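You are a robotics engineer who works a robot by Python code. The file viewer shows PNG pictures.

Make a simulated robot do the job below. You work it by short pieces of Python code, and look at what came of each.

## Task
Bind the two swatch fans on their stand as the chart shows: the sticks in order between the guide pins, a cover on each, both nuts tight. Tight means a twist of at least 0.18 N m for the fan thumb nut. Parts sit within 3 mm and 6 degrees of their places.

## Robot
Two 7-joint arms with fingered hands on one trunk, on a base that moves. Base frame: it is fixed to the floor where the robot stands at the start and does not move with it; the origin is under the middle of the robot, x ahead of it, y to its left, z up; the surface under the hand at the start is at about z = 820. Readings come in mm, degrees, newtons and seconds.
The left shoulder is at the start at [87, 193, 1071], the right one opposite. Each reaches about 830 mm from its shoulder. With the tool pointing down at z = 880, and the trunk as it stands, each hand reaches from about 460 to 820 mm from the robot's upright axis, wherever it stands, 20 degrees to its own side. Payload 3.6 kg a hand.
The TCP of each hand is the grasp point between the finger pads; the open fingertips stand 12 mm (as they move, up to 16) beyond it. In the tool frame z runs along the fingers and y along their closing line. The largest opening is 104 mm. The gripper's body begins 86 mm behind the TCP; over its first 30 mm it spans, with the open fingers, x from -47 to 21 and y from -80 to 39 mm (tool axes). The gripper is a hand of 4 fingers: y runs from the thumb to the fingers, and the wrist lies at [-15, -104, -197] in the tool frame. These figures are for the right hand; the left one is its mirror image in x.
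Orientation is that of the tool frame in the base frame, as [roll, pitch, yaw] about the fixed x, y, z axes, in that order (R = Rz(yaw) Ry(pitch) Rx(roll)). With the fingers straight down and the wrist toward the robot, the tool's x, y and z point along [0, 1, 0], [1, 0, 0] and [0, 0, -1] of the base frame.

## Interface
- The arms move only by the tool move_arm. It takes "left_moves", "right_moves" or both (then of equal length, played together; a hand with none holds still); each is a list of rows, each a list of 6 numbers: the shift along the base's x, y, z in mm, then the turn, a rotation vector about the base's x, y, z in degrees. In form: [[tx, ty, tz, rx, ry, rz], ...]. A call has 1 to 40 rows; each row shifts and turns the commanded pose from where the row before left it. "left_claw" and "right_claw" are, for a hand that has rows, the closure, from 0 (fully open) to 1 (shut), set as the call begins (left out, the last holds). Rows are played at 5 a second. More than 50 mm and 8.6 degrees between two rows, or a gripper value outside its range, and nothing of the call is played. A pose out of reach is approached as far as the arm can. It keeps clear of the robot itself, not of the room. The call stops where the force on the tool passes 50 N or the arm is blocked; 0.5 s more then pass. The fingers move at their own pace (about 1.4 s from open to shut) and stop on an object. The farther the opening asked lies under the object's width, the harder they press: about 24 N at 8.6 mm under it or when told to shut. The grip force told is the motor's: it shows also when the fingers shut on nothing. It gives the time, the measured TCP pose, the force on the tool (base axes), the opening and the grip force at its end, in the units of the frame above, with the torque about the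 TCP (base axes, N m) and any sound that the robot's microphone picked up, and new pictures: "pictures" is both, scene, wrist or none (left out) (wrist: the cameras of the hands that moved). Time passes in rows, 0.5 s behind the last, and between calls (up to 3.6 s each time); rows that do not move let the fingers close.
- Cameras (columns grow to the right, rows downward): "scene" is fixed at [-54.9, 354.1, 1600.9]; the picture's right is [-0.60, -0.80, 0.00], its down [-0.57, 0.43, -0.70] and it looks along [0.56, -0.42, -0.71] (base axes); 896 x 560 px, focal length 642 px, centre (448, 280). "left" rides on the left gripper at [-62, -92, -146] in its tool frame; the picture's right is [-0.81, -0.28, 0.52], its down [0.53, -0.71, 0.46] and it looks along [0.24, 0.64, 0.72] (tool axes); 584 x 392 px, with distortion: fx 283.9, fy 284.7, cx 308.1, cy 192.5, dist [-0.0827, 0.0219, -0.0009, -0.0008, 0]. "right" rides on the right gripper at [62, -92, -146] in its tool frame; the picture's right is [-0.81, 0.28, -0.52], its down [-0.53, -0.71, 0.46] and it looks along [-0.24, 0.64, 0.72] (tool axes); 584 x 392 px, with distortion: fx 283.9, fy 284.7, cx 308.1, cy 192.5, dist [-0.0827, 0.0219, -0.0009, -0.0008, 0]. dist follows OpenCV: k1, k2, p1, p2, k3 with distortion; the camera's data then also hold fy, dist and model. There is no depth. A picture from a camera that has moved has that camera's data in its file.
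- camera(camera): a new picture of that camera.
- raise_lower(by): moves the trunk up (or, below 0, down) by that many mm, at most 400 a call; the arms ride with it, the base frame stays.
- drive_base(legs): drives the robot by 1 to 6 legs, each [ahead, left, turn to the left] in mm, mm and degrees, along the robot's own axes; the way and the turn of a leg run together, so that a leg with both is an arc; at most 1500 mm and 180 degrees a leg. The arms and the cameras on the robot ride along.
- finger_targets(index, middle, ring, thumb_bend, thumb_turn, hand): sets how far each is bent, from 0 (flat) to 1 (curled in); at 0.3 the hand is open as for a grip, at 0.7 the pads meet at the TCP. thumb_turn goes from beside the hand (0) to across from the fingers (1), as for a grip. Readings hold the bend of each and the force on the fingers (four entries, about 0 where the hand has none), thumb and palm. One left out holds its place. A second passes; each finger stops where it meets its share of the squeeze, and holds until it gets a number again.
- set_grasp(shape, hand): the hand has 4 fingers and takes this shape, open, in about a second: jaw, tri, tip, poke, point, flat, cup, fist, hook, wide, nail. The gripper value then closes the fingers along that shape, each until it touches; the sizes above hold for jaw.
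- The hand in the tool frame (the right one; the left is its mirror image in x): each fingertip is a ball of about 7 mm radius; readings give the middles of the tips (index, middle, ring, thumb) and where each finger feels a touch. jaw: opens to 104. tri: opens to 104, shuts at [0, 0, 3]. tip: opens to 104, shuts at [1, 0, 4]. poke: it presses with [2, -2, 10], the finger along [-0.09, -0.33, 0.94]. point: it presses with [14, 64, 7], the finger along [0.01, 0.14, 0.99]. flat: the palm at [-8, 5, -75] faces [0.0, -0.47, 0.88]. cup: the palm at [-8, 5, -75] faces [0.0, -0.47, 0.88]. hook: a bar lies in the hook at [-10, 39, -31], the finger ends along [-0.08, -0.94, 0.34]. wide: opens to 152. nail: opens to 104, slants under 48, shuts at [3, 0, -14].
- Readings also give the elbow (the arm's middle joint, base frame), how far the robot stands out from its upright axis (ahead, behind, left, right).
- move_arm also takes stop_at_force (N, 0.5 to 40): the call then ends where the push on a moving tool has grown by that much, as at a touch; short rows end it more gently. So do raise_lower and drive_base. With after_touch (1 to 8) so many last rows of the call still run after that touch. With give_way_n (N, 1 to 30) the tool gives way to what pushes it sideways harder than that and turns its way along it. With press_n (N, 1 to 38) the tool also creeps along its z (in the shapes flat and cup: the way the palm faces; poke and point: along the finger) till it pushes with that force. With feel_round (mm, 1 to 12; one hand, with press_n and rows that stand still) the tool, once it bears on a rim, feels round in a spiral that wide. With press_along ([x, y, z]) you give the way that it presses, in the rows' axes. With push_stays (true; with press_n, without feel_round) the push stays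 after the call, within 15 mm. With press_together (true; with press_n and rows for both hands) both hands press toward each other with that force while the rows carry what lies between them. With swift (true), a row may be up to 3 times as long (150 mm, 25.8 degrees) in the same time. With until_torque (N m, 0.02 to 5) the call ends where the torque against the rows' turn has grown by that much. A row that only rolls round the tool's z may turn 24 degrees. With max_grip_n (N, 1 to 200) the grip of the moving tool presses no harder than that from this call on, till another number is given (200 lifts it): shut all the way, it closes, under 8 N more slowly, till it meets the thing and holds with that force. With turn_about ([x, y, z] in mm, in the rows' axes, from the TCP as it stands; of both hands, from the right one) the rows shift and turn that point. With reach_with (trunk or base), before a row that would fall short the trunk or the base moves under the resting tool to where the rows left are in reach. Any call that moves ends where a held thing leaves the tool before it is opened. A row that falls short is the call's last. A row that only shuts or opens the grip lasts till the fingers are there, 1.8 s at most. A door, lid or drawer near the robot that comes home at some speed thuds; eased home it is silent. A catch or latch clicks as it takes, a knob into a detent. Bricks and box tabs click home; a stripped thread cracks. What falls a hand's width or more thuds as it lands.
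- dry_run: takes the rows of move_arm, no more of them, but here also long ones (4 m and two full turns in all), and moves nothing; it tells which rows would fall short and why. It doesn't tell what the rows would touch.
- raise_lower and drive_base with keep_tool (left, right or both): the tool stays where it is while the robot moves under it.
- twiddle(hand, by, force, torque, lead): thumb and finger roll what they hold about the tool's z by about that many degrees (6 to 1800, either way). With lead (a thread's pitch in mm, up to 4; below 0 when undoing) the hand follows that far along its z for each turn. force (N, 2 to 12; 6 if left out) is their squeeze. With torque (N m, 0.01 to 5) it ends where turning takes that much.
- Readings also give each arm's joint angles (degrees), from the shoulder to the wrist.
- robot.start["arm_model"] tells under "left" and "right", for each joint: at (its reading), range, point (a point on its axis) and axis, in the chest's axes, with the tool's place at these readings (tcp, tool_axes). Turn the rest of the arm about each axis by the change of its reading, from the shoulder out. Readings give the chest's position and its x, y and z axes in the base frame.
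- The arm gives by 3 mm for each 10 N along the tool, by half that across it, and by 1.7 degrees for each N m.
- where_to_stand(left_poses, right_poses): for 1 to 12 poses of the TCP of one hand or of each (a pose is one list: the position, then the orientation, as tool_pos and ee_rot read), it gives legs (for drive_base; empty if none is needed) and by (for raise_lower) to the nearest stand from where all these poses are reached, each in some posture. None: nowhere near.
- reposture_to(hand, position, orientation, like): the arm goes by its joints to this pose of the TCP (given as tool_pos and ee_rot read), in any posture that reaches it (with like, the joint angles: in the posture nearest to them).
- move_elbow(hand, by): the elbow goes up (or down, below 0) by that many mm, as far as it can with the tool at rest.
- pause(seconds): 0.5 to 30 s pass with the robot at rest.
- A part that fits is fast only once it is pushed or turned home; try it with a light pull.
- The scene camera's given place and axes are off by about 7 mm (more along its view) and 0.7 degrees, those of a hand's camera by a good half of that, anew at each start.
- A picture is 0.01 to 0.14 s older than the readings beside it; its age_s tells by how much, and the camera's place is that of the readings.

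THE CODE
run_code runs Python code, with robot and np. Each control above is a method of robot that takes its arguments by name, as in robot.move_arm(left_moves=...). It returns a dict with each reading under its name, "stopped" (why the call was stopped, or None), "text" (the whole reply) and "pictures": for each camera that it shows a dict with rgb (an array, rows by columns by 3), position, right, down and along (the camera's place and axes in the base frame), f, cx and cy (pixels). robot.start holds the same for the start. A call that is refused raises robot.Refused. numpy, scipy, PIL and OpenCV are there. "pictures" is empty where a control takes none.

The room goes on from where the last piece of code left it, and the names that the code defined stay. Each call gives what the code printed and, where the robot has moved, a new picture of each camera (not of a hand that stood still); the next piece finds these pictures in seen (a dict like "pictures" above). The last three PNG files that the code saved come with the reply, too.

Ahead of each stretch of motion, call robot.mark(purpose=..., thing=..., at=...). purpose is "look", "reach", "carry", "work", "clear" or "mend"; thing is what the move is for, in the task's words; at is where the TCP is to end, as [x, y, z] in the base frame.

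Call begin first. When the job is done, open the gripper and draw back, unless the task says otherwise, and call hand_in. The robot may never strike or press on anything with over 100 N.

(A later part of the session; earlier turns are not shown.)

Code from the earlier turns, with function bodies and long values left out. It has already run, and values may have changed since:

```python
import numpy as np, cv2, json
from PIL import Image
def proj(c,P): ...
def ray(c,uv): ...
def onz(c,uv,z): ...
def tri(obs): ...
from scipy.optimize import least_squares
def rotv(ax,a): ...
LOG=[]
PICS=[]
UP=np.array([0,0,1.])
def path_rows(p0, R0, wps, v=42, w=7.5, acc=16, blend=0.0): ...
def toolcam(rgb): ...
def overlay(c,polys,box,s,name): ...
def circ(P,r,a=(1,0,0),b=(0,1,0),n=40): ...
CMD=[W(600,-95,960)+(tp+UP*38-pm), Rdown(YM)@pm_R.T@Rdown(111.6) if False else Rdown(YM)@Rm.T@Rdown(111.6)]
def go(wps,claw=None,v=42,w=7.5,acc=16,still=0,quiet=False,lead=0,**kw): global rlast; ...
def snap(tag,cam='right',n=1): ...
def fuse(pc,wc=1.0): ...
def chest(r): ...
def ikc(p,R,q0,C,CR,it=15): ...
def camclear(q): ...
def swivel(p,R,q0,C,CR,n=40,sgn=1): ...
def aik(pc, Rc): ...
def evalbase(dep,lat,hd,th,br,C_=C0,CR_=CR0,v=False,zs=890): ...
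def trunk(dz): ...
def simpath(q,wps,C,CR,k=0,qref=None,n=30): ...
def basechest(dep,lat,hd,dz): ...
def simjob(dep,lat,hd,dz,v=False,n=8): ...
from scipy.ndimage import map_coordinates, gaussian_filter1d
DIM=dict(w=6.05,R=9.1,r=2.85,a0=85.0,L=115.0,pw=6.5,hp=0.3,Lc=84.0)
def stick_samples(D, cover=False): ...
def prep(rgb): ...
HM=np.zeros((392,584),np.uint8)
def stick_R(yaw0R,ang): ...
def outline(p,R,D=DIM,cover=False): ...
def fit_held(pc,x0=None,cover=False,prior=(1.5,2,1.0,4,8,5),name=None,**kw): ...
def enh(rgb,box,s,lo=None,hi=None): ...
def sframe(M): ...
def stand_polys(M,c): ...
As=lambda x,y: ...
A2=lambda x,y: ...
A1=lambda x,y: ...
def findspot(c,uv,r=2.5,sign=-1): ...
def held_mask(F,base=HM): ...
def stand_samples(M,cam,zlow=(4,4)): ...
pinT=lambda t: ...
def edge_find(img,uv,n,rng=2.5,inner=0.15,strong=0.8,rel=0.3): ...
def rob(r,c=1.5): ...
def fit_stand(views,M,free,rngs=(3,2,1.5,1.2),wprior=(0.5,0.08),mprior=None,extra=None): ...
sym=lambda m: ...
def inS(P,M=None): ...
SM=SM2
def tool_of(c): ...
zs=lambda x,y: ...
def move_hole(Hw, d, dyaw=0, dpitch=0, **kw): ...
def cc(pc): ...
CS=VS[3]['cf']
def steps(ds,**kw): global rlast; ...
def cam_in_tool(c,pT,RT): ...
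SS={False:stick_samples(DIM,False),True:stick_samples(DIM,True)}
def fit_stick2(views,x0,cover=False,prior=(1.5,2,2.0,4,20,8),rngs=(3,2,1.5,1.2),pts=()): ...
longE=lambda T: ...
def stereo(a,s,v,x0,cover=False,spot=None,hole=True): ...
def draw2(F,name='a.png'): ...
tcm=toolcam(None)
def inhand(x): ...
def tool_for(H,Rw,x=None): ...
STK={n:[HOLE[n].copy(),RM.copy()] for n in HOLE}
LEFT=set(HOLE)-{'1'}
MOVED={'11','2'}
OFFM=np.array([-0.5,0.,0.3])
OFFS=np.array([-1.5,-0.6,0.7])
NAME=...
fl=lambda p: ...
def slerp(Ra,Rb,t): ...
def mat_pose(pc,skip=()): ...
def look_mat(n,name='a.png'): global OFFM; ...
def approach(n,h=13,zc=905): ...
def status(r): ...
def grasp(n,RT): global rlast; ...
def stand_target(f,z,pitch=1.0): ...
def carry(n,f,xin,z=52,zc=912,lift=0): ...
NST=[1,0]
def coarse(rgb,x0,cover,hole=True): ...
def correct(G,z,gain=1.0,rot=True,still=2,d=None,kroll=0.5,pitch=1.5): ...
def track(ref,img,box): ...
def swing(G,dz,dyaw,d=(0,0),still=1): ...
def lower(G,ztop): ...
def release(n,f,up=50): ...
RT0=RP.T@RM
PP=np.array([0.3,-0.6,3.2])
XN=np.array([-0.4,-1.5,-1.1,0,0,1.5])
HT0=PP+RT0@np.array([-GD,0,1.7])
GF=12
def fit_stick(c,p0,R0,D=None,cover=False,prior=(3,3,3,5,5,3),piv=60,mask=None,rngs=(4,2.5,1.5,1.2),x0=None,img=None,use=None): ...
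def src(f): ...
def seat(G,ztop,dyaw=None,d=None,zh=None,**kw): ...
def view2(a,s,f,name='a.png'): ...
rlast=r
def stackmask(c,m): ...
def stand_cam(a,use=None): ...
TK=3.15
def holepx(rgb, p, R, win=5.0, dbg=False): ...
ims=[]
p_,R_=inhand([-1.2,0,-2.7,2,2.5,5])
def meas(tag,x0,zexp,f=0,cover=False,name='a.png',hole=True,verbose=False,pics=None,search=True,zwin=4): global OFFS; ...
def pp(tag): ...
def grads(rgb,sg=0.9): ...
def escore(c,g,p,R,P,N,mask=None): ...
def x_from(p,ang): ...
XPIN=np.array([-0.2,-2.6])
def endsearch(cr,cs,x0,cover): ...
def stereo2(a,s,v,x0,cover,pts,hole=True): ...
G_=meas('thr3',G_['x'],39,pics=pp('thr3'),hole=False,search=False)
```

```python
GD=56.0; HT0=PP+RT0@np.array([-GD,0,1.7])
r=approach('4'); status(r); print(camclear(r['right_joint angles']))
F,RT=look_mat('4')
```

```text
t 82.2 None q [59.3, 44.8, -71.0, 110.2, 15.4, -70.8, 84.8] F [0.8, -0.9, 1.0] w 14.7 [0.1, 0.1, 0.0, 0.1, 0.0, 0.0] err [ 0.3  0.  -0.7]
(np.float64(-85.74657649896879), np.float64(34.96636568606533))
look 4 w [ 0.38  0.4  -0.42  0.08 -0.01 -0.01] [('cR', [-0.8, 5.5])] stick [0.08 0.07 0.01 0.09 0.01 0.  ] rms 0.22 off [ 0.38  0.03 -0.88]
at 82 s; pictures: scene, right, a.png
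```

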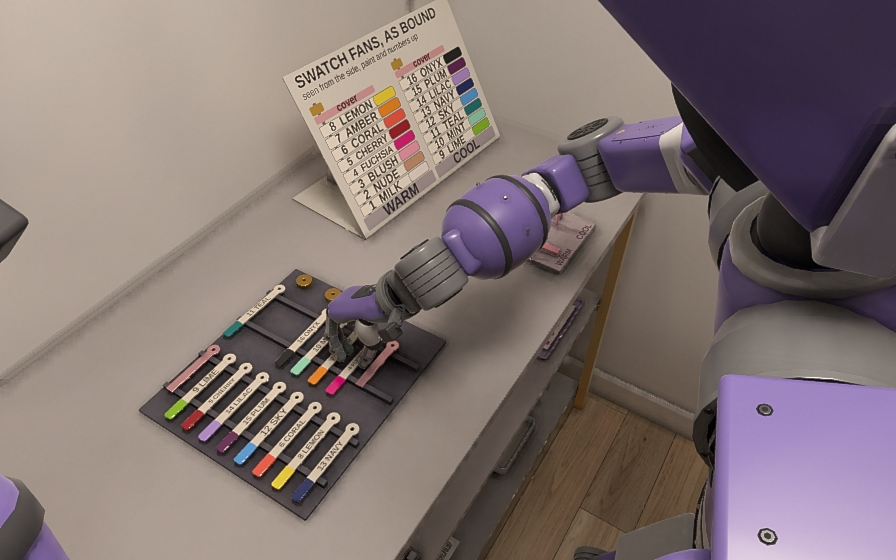

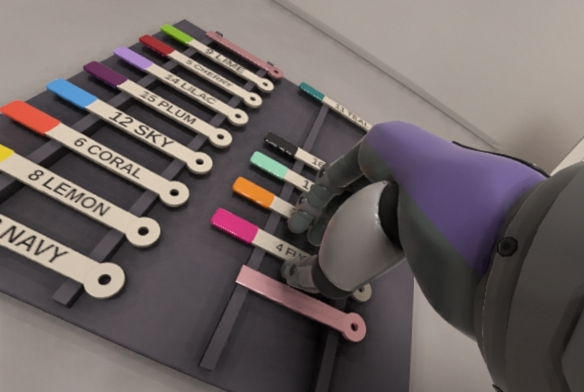

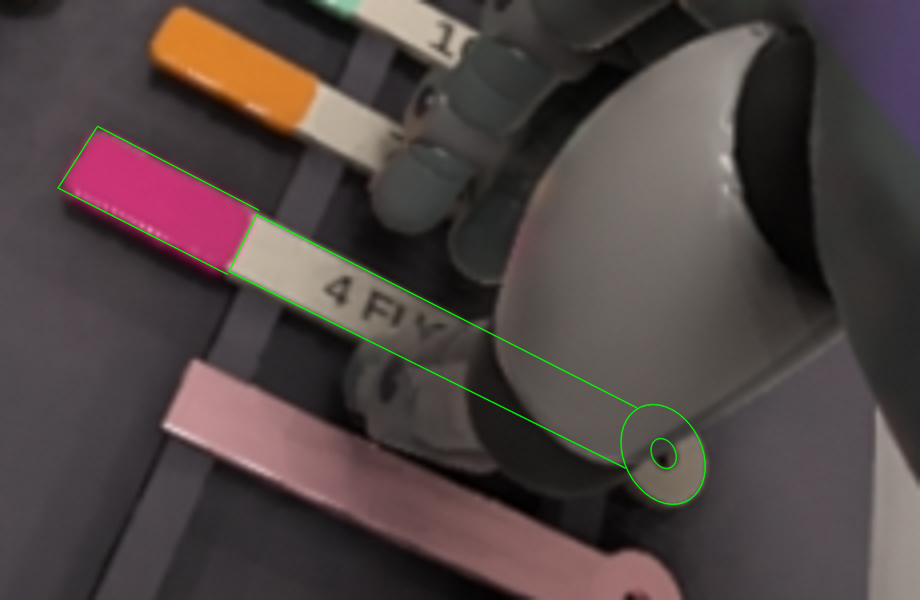

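```python
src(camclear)
for L in LOG[-32:]:
    q=L['r']['right_joint angles']; print(L['r']['t'],q,np.round(camclear(q),0),L['r']['right_ft_force'])
s=snap('chk','scene',n=4); c=cc(s)
s0=[p for p in PICS if p['cam']=='scene'][0]
Image.fromarray(np.hstack([enh(s0['c']['rgb'],(300,290,440,420),5,20,230),enh(pp('rel')[1]['c']['rgb'],(300,290,440,420),5,20,230)])).save('a.png')
```

```text
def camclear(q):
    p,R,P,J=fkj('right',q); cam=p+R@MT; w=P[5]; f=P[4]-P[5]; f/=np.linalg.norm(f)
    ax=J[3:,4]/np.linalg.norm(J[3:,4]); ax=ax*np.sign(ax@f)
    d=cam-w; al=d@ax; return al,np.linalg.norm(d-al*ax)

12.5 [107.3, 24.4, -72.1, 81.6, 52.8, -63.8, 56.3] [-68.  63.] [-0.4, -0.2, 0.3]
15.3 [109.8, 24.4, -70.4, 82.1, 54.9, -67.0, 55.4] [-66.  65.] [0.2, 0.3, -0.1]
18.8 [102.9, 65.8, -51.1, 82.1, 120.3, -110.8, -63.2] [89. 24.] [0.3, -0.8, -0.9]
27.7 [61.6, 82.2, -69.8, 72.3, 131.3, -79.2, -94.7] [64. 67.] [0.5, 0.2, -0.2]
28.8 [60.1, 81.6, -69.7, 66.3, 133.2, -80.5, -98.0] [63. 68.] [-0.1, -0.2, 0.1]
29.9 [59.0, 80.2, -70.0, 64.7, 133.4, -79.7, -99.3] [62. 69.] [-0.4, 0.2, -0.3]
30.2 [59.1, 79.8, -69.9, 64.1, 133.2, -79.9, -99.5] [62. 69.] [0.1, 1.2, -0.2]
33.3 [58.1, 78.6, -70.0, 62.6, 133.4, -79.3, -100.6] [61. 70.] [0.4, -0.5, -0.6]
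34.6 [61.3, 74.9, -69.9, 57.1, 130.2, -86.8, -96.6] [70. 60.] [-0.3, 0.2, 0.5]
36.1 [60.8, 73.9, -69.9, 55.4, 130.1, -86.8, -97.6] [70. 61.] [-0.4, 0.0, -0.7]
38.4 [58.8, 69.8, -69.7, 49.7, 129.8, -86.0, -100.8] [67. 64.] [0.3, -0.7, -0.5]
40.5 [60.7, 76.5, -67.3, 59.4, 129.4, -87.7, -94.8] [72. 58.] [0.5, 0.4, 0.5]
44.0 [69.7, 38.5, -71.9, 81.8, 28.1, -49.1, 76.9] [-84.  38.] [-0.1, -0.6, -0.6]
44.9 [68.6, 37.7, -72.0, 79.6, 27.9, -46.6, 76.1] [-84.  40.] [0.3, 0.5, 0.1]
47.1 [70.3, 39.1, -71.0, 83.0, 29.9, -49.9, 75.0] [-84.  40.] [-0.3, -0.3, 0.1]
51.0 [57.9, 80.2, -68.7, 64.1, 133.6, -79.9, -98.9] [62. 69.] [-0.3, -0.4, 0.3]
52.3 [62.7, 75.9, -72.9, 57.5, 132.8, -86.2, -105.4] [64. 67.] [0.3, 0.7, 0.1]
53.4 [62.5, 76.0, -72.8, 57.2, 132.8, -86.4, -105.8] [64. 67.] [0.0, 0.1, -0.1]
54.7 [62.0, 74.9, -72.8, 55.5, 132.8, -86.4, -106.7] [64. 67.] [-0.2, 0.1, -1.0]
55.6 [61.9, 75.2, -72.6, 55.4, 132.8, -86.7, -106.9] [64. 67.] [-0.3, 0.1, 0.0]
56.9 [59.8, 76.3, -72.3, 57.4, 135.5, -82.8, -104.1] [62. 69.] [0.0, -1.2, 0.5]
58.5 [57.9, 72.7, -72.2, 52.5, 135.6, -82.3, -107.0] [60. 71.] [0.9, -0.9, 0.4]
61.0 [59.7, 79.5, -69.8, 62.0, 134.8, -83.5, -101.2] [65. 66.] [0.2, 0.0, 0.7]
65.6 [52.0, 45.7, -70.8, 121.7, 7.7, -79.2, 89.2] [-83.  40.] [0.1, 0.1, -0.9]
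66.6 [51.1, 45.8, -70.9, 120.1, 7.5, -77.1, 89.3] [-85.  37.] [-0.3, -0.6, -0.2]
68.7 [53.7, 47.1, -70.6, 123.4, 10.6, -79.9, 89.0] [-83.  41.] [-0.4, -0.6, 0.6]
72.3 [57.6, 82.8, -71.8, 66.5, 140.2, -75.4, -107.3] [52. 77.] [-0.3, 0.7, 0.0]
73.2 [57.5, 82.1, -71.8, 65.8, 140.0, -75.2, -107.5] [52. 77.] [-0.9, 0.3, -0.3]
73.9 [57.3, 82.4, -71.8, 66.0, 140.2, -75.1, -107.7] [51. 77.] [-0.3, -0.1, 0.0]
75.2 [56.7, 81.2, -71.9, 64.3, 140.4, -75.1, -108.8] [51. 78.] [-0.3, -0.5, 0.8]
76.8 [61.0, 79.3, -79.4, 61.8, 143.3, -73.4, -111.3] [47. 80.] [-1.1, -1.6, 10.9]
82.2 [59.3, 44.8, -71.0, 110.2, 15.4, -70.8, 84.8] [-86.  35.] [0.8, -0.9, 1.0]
at 82 s; pictures: a.png
```

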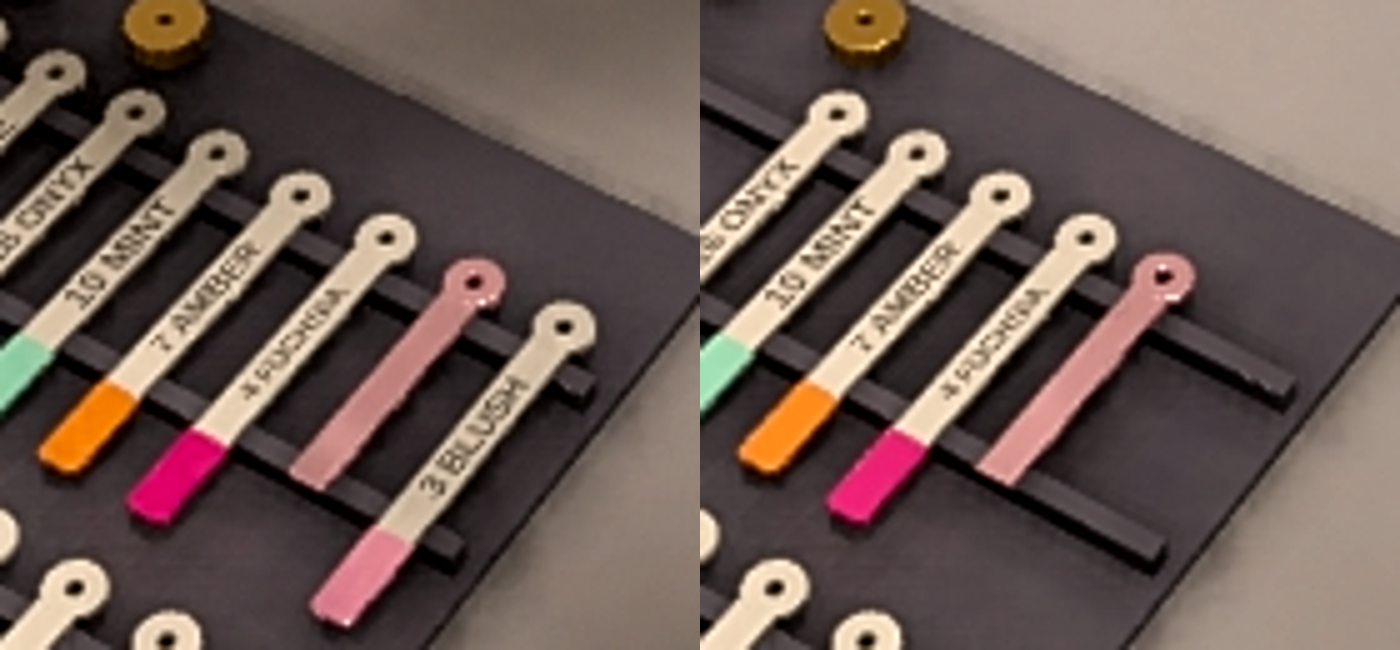

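```python
MOVED.add('cR'); CLO=0.868
def grasp(n,RT,yb=-1.0,claw=None):
    global rlast
    x=np.array(XN,float); x[1]=yb
    p,R=tool_for(*STK[n],x); Rc=R@RT.T@CMD[1]; Rc=slerp(R,Rc,0.7)
    r=go([(p-OFFM+UP*6,Rc),(p-OFFM,Rc)],v=8,acc=5,quiet=True,claw=claw); status(r)
    a=snap('at'+n,n=2)
    r=robot.move_arm(right_moves=[[0]*6],right_claw=1.0,max_grip_n=GF); rlast=r; status(r); print(r['right_fingertips'],r['right_touch'])
    b=snap('grip'+n,n=2); LEFT.discard(n)
    cov=n[0]=='c'; Fa=fit_held(a,x,cover=cov,prior=(1.5,3,1,4,.3,2.5)); Fb=fit_held(b,XN,cover=cov,prior=(1.5,3,1,4,1,4))
    print('at',np.round(Fa['x'],1),'grip',np.round(Fb['x'],1),np.round(proj(tcm,Fb['p']),1))
    Image.fromarray(np.hstack([enh(q['c']['rgb'],(205,165,405,345),4,20,230) for q in (a,b)])).save('b.png'); return a,b,Fb
a,b,F=grasp('4',RT,-0.6,CLO)
```

```text
t 83.1 None q [58.4, 43.9, -71.3, 108.5, 14.6, -70.0, 84.8] F [1.1, 0.0, 0.6] w 11.6 [0.0, 1.4, 0.1, 0.0, 0.0, 0.0] err [-0.5 -0.1 -0.1]
t 84.2 None q [58.4, 43.9, -71.3, 108.4, 14.6, -69.9, 84.9] F [0.7, 0.3, -0.4] w 5.8 [6.3, 5.4, 0.1, 0.0, 11.6, 0.0] err [-0.7  0.2 -1. ]
[[9.7, 8.5, 4.7], [-8.9, 9.7, 4.4], [-24.9, -7.1, -59.5], [0.5, -11.7, 3.4]] [[8.9, 3.6, 4.0], [-9.2, 6.4, 3.1], None, [0.8, -7.4, 2.3]]
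at [-0.6 -0.9 -1.5  0.1  0.   1.2] grip [-0.9  0.3 -0.8  4.   0.2  2.1] [373.  278.5]
at 84 s; pictures: scene, right, b.png
```

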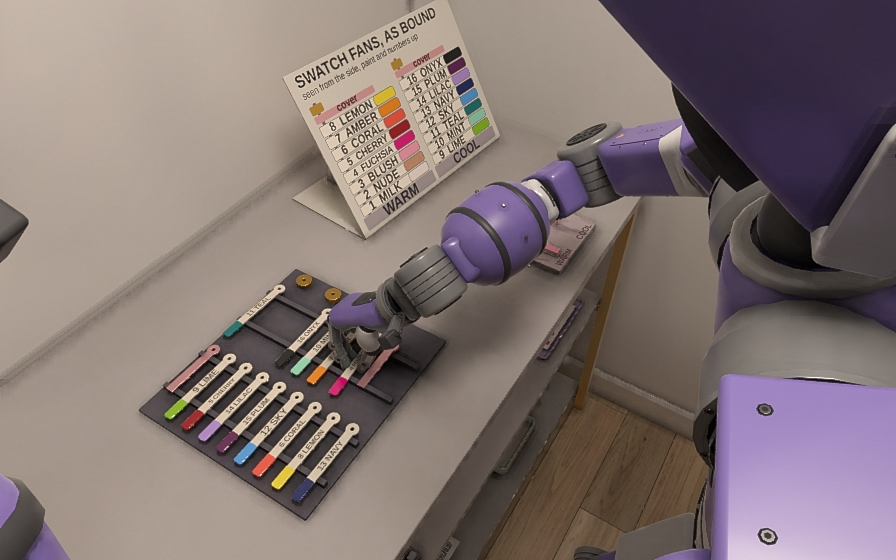

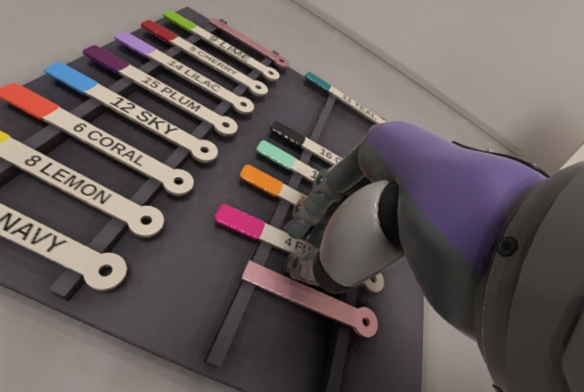

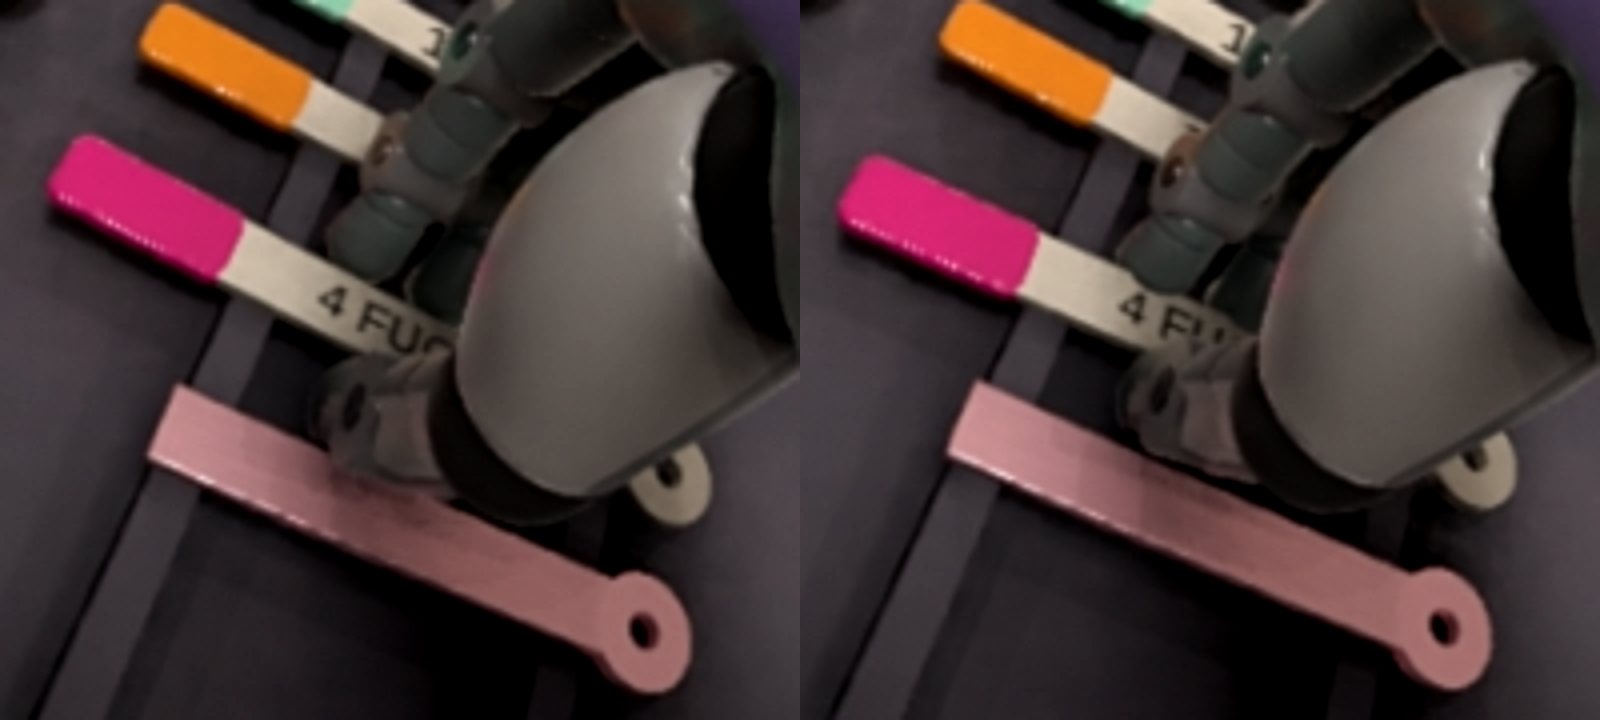

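```python
def xguess(F):
    x=np.array(F['x']); return np.array([x[0]-0.3,x[1]-0.3,x[2]-1.3,x[3]-0.3,x[4]+1.8,x[5]+1.5])
def bring(n,f,F,z=50.5):
    xin=xguess(F); H,Rw=stand_target(f,z); p,R=tool_for(H,Rw,xin)
    robot.mark(purpose='carry',thing=NAME[n],at=fl(p-OFFS-UP*(z-max(20,NST[f]*TK+7))))
    r=carry(n,f,xin,z=z,lift=25); status(r); print(r['right_fingertips'],r['right_touch'])
    return meas('hov'+n,xin,z,f,cover=n[0]=='c',search=False,zwin=5)
G=bring('4',0,F)
```

```text
t 88.1 None q [57.2, 81.9, -72.0, 65.3, 140.5, -75.0, -106.0] F [1.6, -0.5, -0.3] w 5.9 [7.2, 5.3, 0.0, 0.1, 12.6, 0.0] err [-1.4  1.5 -0.1]
[[9.8, 8.3, 4.1], [-8.4, 11.3, 4.1], [-24.2, -4.4, -66.8], [0.5, -11.7, 3.4]] [[9.8, 4.1, 4.8], [-8.0, 5.9, 2.7], None, [1.2, -6.8, 3.3]]
hov4 hole [-8.17 -6.47 55.95] ('tri', [-8.26, -6.65, 55.81], [0.48, 0.48], 0.41) pins [-0.6 48.5] ypr [-4.4 -5.6  2.5] x [ 6.   2.6  2.3 -0.2  8.9  6.2] uh [373.1 277.3] w [-0.52  0.42 -0.17  0.05  0.01 -0.04]
at 88 s; pictures: scene, right, a.png
```

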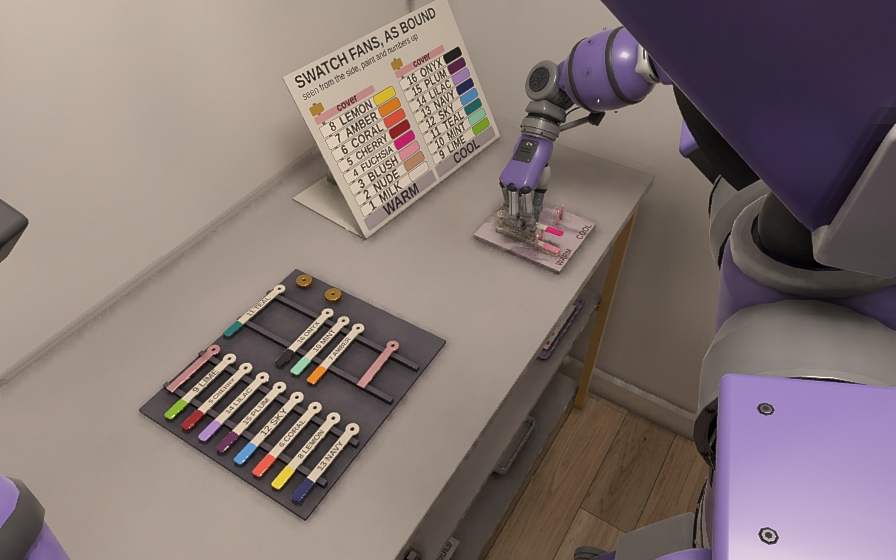

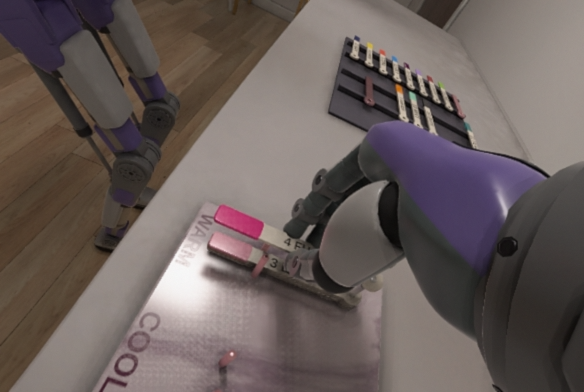

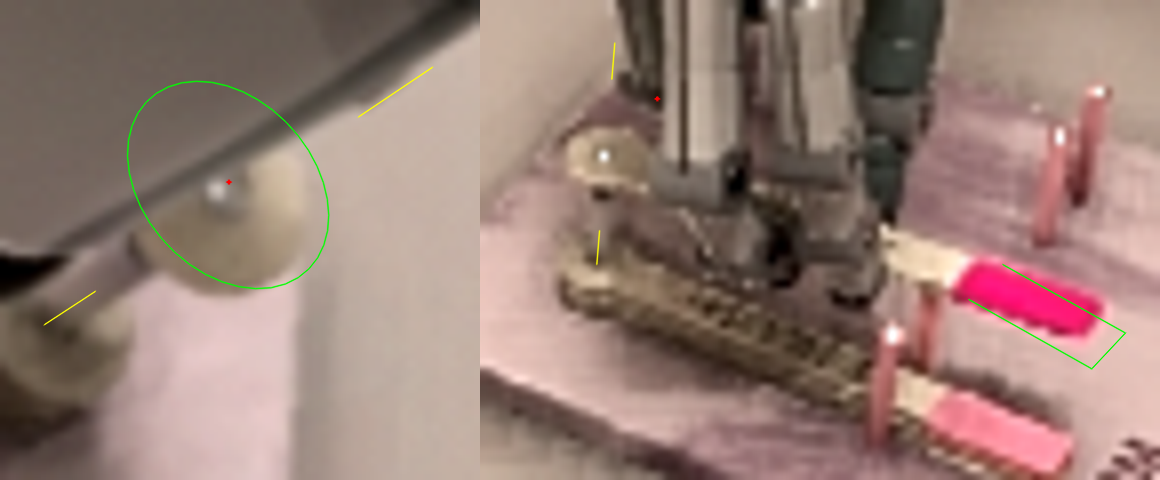

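```python
def meas_on(tag,x0,zr,f=0,cover=False,name='a.png',pics=None,verbose=False):
    # the stick is on the post: search its height along the axis, then its end
    global OFFS
    if pics: a,s=pics
    else: a=snap(tag,n=3); s=snap(tag,'scene',n=5)
    fuse(a,0); rgb=a['c']['rgb']; p,R=inhand(x0); uh=proj(tcm,p)
    m=held_mask(dict(p=p,R=R)); cv2.circle(m,(int(uh[0]-1),int(uh[1]+1)),17,1,-1); c=cc(a); m=stackmask(c,m); O,s1,s2=sframe(SM); Of=O-f*SM['sp']*s2
    v=dict(c=c,mask=m,zlow=(4,4),use=lambda t:t in ('far',) or pinT(t)); _,rep,_=fit_stand([v],SM,[],rngs=(3,2,1.5,1.2)); pT,RT=tool_of(v['cf'])
    if not pics: OFFS=pT-CMD[0]
    cs=dict(CS); cs['rgb']=s['c']['rgb']; cs=cam_in_tool(cs,pT,RT); cr=toolcam(rgb); gr,gs=grads(rgb),grads(cs['rgb'],0.6); P,N,T=SS[cover]; k=T=='ring'; sc=[]
    zz=np.arange(zr[0],zr[1],0.25)
    for z in zz:
        ph=RT.T@(Of+UP*z-pT); sc.append(escore(cr,gr,ph,R,P[k],N[k],HM)+escore(cs,gs,ph,R,P[k&(P[:,1]<3)],N[k&(P[:,1]<3)]))
    z=zz[np.argmax(sc)]; ph=RT.T@(Of+UP*z-pT); x=endsearch(cr,cs,x_from(ph,np.array(x0)[3:6]),cover)
    G=stereo2(a,s,v,x,cover,[],False); G['uh']=proj(tcm,G['p']); G['v']=v; G['a']=a; G['s']=s; G['f']=f; off=np.array([0,f*SM['sp'],0])
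    G['d']=inS(G['Hw'])+off; G['pin']=inS(G['Hw']+76.6*G['Rw'][:,0])+off
    print(tag,'z',z,'hole',np.round(G['d'],2),'pins',np.round(G['pin'][1:],1),'ypr',np.round(G['ang'],1),'x',np.round(G['x'],1),'uh',np.round(G['uh'],1),'w',np.round(v['w'],2))
    if verbose: print(np.round(sc,1),G['res'])
    u0=np.round(proj(CS,Of+UP*35)).astype(int); ce=dict(v['cf']); ce['rgb']=np.clip((rgb-30.)*1.8,0,255).astype(np.uint8); cs=dict(CS); cs['rgb']=np.clip((s['c']['rgb']-30.)*1.6,0,255).astype(np.uint8)
    ol=outline(G['Hw'],G['Rw'],DIM,cover); tip=[(Of+UP*44,(255,255,0))]
    G['im']=np.hstack([overlay(ce,tip+ol[1:2],(345,255,405,315),8,None),overlay(cs,ol[-1:],(u0[0]-15,u0[1]-22,u0[0]+70,u0[1]+38),8,None)])
    if name: Image.fromarray(G['im']).save(name)
    return G
G=meas_on('hov4',xguess(F),(36,50),pics=pp('hov4'),verbose=True)
draw2(G,'b.png')
```

```text
hov4 z 39.75 hole [-1.29  0.83 42.48] pins [ 0.3 46.5] ypr [0.4 3.  3. ] x [-0.4  0.2 -2.   4.1  0.   6.9] uh [371.5 278.3] w [-0.52  0.42 -0.17  0.05  0.01 -0.04]
[3.1 3.1 3.1 3.3 3.4 3.5 3.7 3.8 3.9 4.  4.1 4.2 4.2 4.3 4.3 4.3 4.3 4.3 4.3 4.2 4.2 4.1 4.1 4.  3.9 3.7 3.6 3.5 3.4 3.3 3.2 3.1 3.  2.9 2.8 2.8 2.8 2.7 2.7
 2.6 2.6 2.5 2.4 2.4 2.4 2.3 2.3 2.3 2.3 2.3 2.3 2.3 2.3 2.3 2.3 2.3] [{'end': (11, -0.13), 'paint+1': (24, 0.08), 'paint-1': (24, 0.19), 'ring': (16, -0.06), 'side+1': (19, 0.25), 'side-1': (12, -0.56), 'start': (11, -0.33)}, {'end': (11, -0.86), 'paint+1': (24, 0.06), 'paint-1': (24, -0.25), 'side+1': (12, -0.38), 'side-1': (12, 0.58)}]
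at 88 s; pictures: a.png, b.png
```

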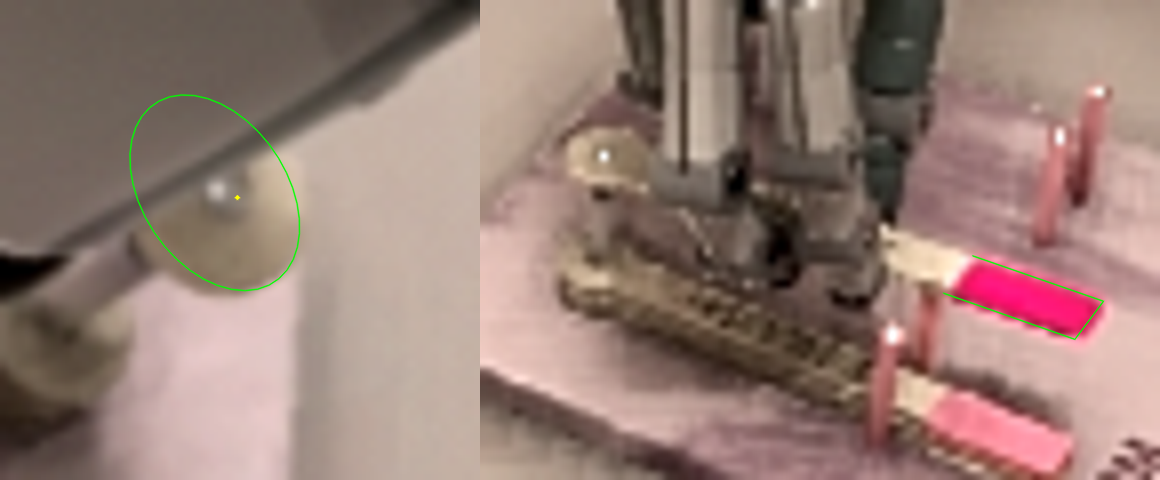

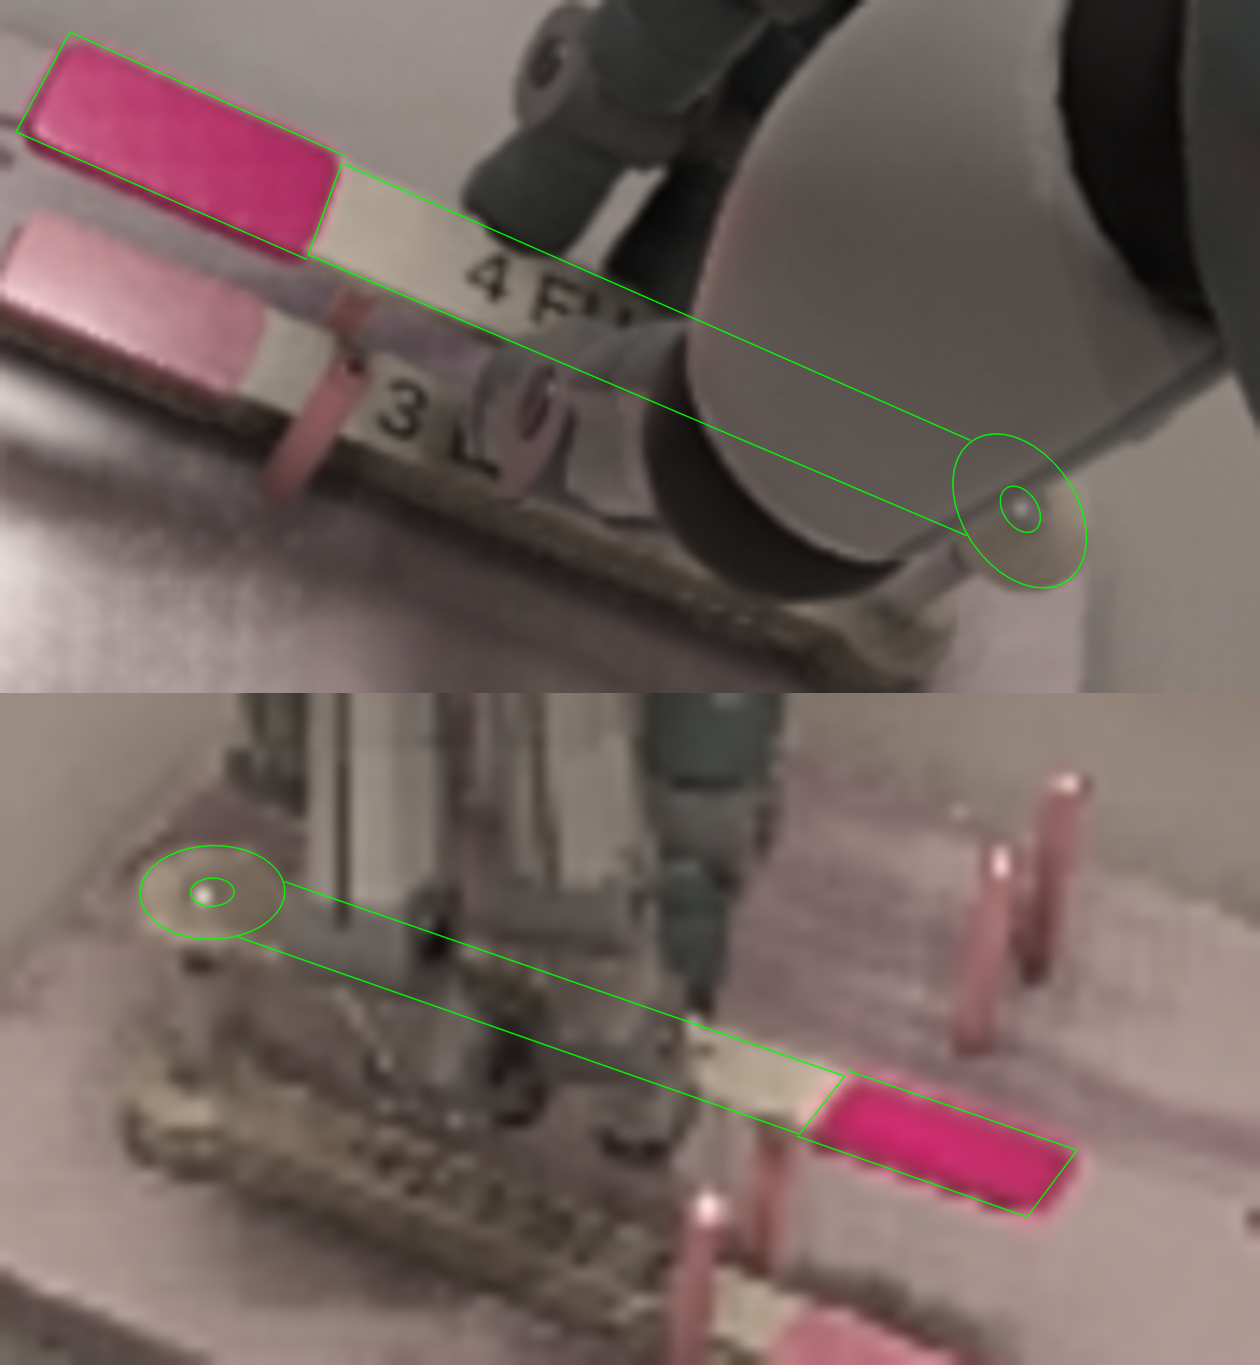

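```python
print(OFFS)
def seat(G,ztop=None,dyaw=None,d=None,zh=None,**kw):
    O,s1,s2=sframe(SM); Hc=G['Hw']-OFFS; f=G['f']
    ztop=max(19,NST[f]*TK+8) if ztop is None else ztop
    d=np.clip(-0.4*G['d'][:2],-.5,.5) if d is None else np.array(d)
    dyaw=np.degrees((G['pin'][1]+d[1])/76.6) if dyaw is None else dyaw
    Rz=rotv(UP,np.radians(dyaw)); sh=d[0]*s1+d[1]*s2
    zp=(G['d'][2] if zh is None else zh)+58*G['Rw'][2,0]; p=Hc+Rz@(CMD[0]-Hc)+sh; R=Rz@CMD[1]; dz=zp-ztop
    r=go([(p-UP*min(2.5,dz*.3),R),(p-UP*min(7,dz*.6),R),(p-UP*dz,R)],v=5,w=1.5,acc=2.5,quiet=True,stop_at_force=3,**kw); status(r); print('  dyaw',round(dyaw,2),'dz',round(dz,1),r['right_fingertips'],r['right_touch'])
    a=snap('down',n=2); s=snap('down','scene',n=3); view2(a,s,f); return a,s
a,s=seat(G,20)
```

```text
[-1.59969759 -0.39798503 -0.62657077]
t 89.9 None q [60.4, 79.1, -78.6, 61.3, 142.8, -73.7, -109.4] F [-0.5, 0.1, 0.2] w 5.9 [7.3, 5.3, 0.1, 0.0, 12.5, 0.0] err [-1.3 -0.   0.5]
  dyaw -0.0 dz 25.6 [[10.0, 10.0, 5.1], [-8.4, 11.3, 4.1], [-25.6, -4.3, -64.3], [0.7, -11.2, 3.4]] [[10.4, 5.0, 3.9], [-7.7, 6.4, 3.1], None, [1.0, -6.7, 2.3]]
at 90 s; pictures: scene, right, a.png
```

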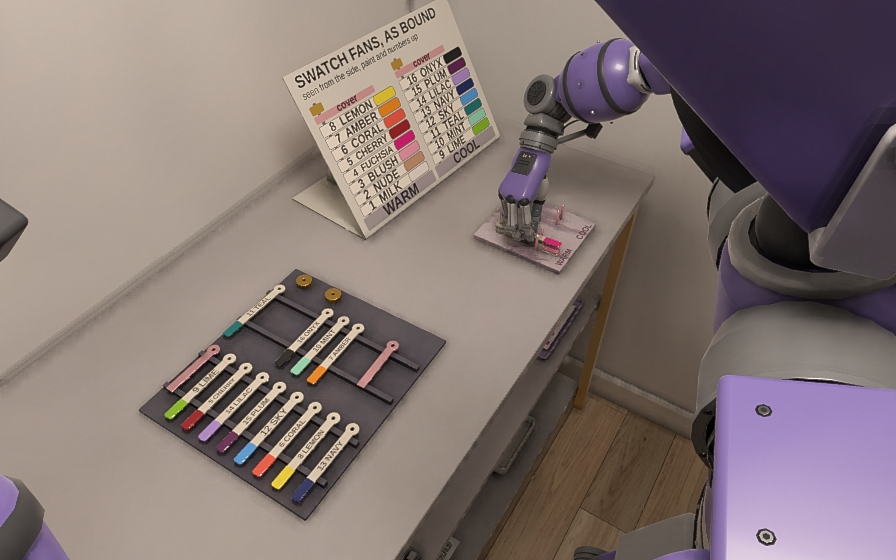

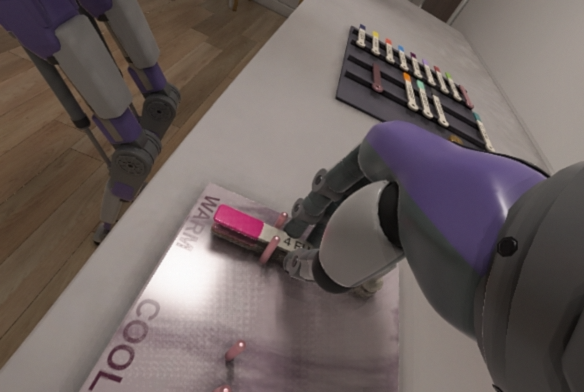

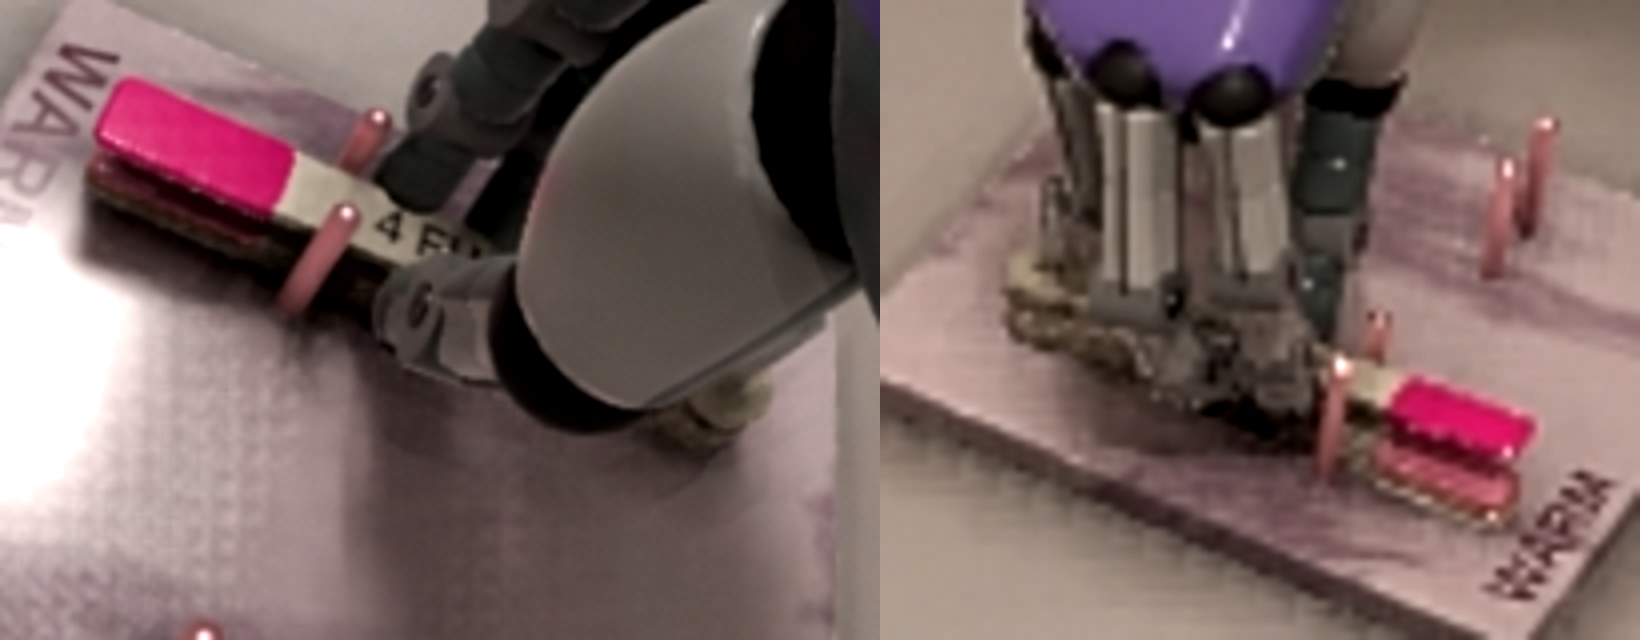

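```python
CLO=0.862
def release(n,f,up=42):
    robot.mark(purpose='clear',thing=NAME[n],at=fl(CMD[0]+UP*up))
    r=go([(CMD[0]+UP*up,CMD[1])],claw=CLO,lead=1,v=22,acc=9,quiet=True); NST[f]+=1; status(r)
    a=snap('rel',n=2); s=snap('rel','scene',n=3); view2(a,s,f,'c.png'); return a,s
def app_wps(n,h=13,zc=905):
    x=np.array(XN,float); x[1]=-0.8
    p,R=tool_for(*STK[n],x); p=p-OFFM
    p0,R0=CMD; ts=0.5; mid=p0+(p-p0)*ts; mid[2]=zc+5
    pre=p0+(p-p0)*0.9; pre[2]=p[2]+h+24
    return p,[(mid,slerp(R0,R,ts)),(pre,slerp(R0,R,0.93)),(p+UP*h,R)]
def approach(n,**kw):
    p,wps=app_wps(n,**kw); robot.mark(purpose='reach',thing=NAME[n],at=fl(p))
    r=go(wps,quiet=True); status(r); return r
a,s=release('4',0)
p,wps=app_wps('5'); rows=path_rows(CMD[0],CMD[1],wps); print(len(rows),robot.dry_run(right_moves=rows)['text'])
```

```text
t 92.1 None q [62.6, 84.4, -76.1, 68.3, 140.8, -75.2, -104.3] F [-0.7, -0.4, -0.5] w 14.1 [0.0, 0.0, 0.0, 0.0, 0.1, 0.0] err [-1.7  1.4 -0.5]
16 every row is in reach
right fingertips at the last pose, as now bent (base frame): [[563.0, 319.0, 853.0], [568.0, 303.0, 850.0], [557.0, 272.0, 906.0], [538.0, 299.0, 852.0]]
at 92 s; pictures: scene, right, c.png
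```

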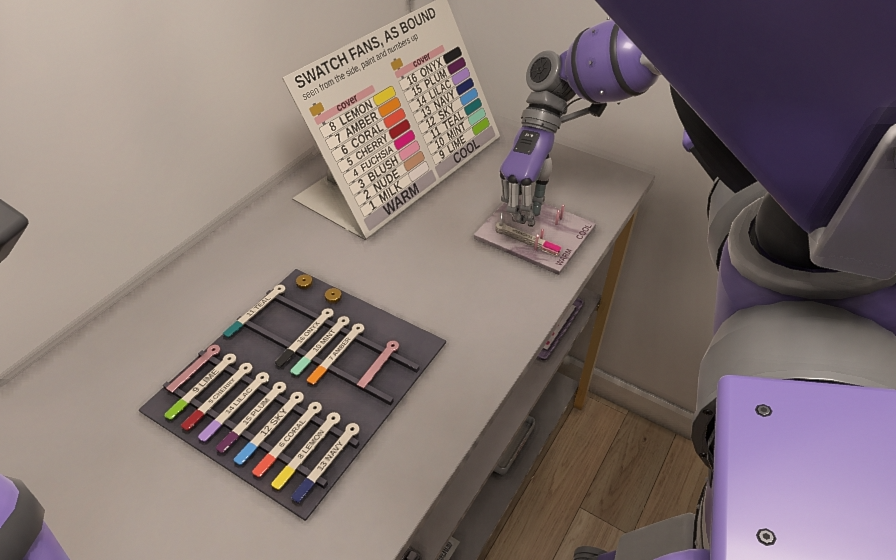

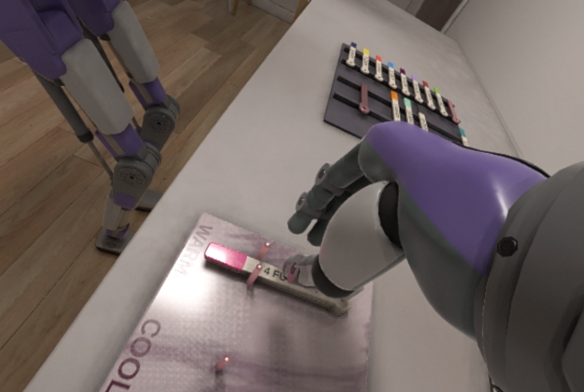

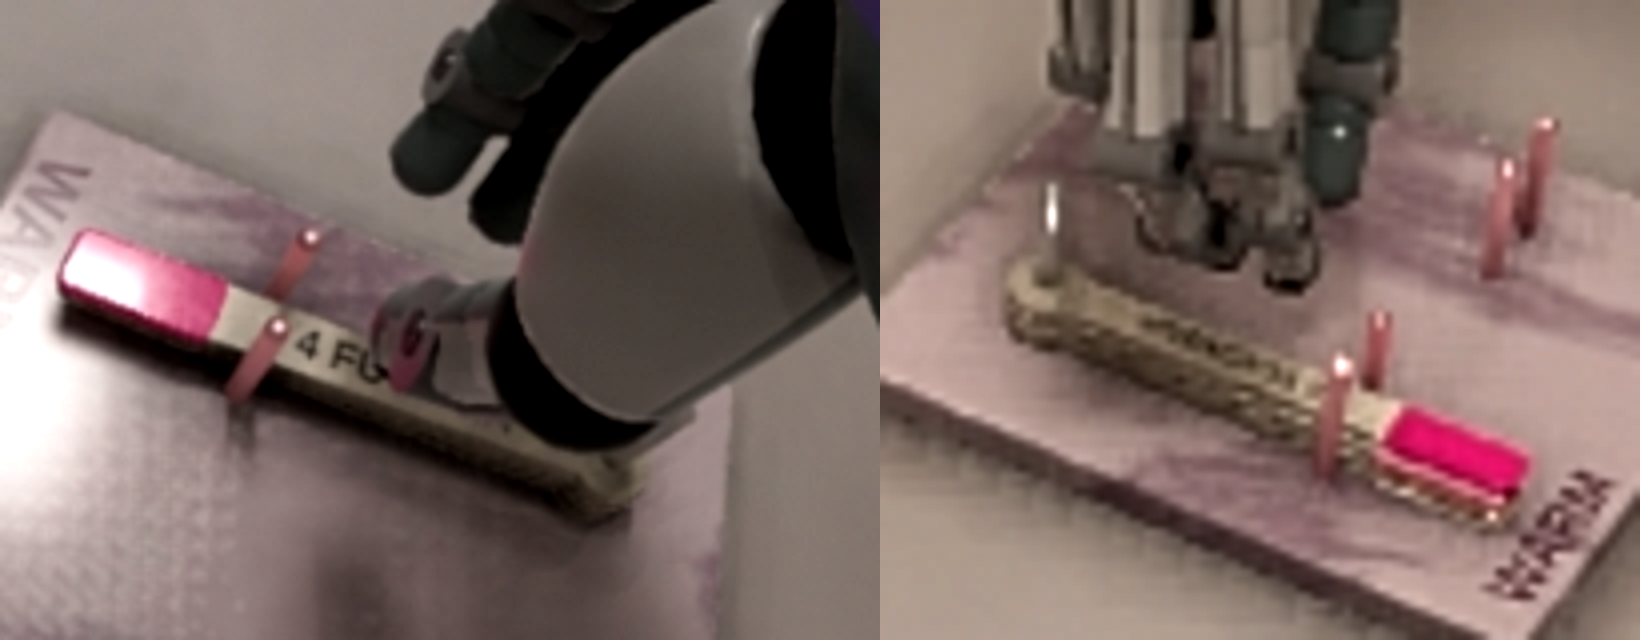

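```python
r=approach('5'); F,RT=look_mat('5')
```

```text
t 95.7 None q [76.7, 11.9, -75.5, 60.2, 25.0, -59.2, 74.6] F [0.4, 0.0, -0.8] w 14.1 [0.0, 0.0, 0.0, 0.0, 0.0, 0.1] err [-0.6  2.3  0.6]
look 5 w [ 0.26 -0.76  0.44 -0.08 -0.04 -0.03] 1 stick [ 0.49 -0.03  0.02  0.1   0.02  0.  ] rms 0.29 off [-0.61  0.24  1.  ]
at 96 s; pictures: scene, right, a.png
```

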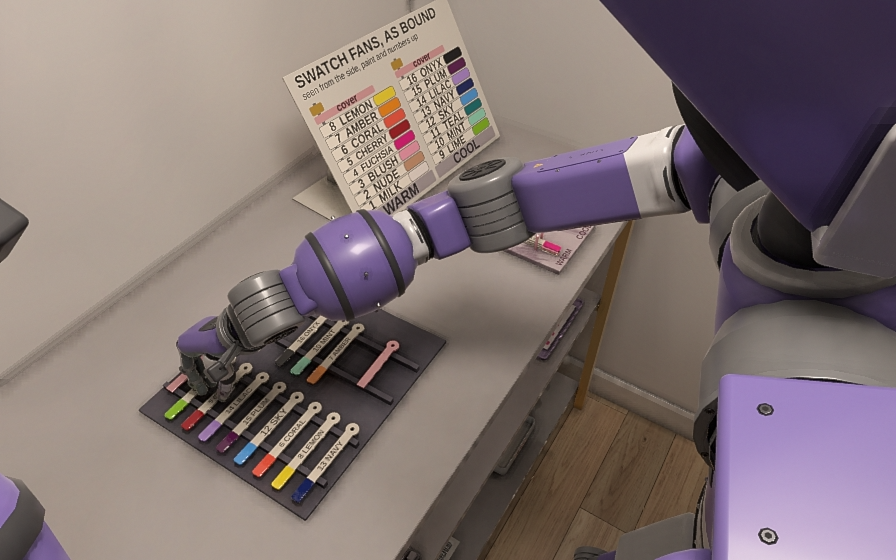

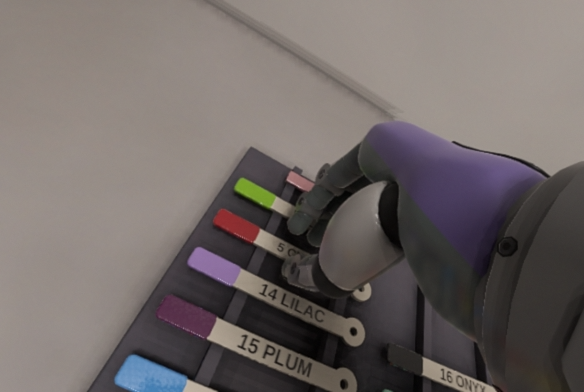

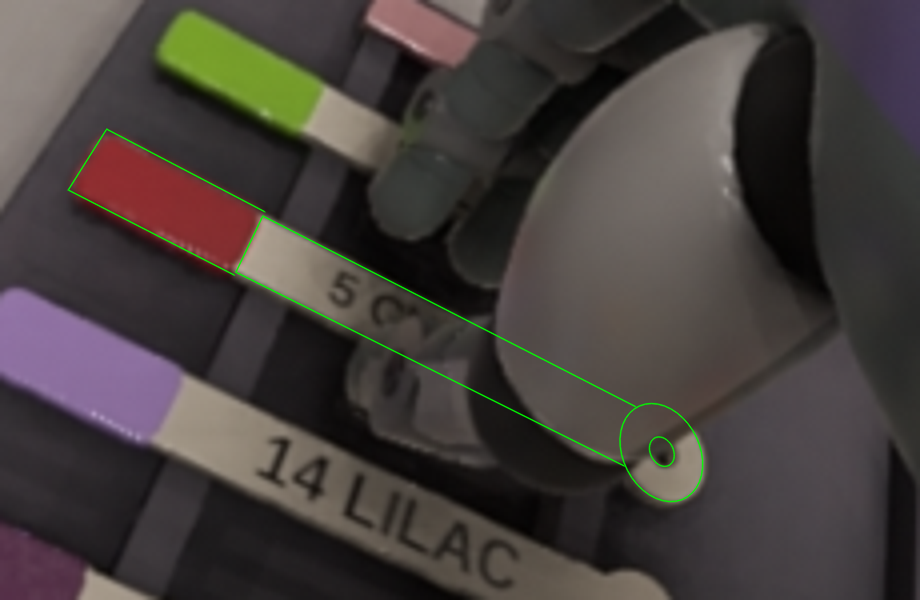

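```python
for L in LOG:
    r_=L['r']
    if r_['t'] in (66.6,83.1): print(r_['t'],r_['right_touch'],r_['right_fingertips'],r_['right_tool_pos'],r_['right_finger forces'])
a,b,F=grasp('5',RT,-0.9)
```

```text
Traceback (most recent call last):
  File "code110", line 2, in <module>
    r_=L['r']
       ~^^^^^
KeyError: 'r'
at 96 s; pictures: none, as the robot has not moved
```

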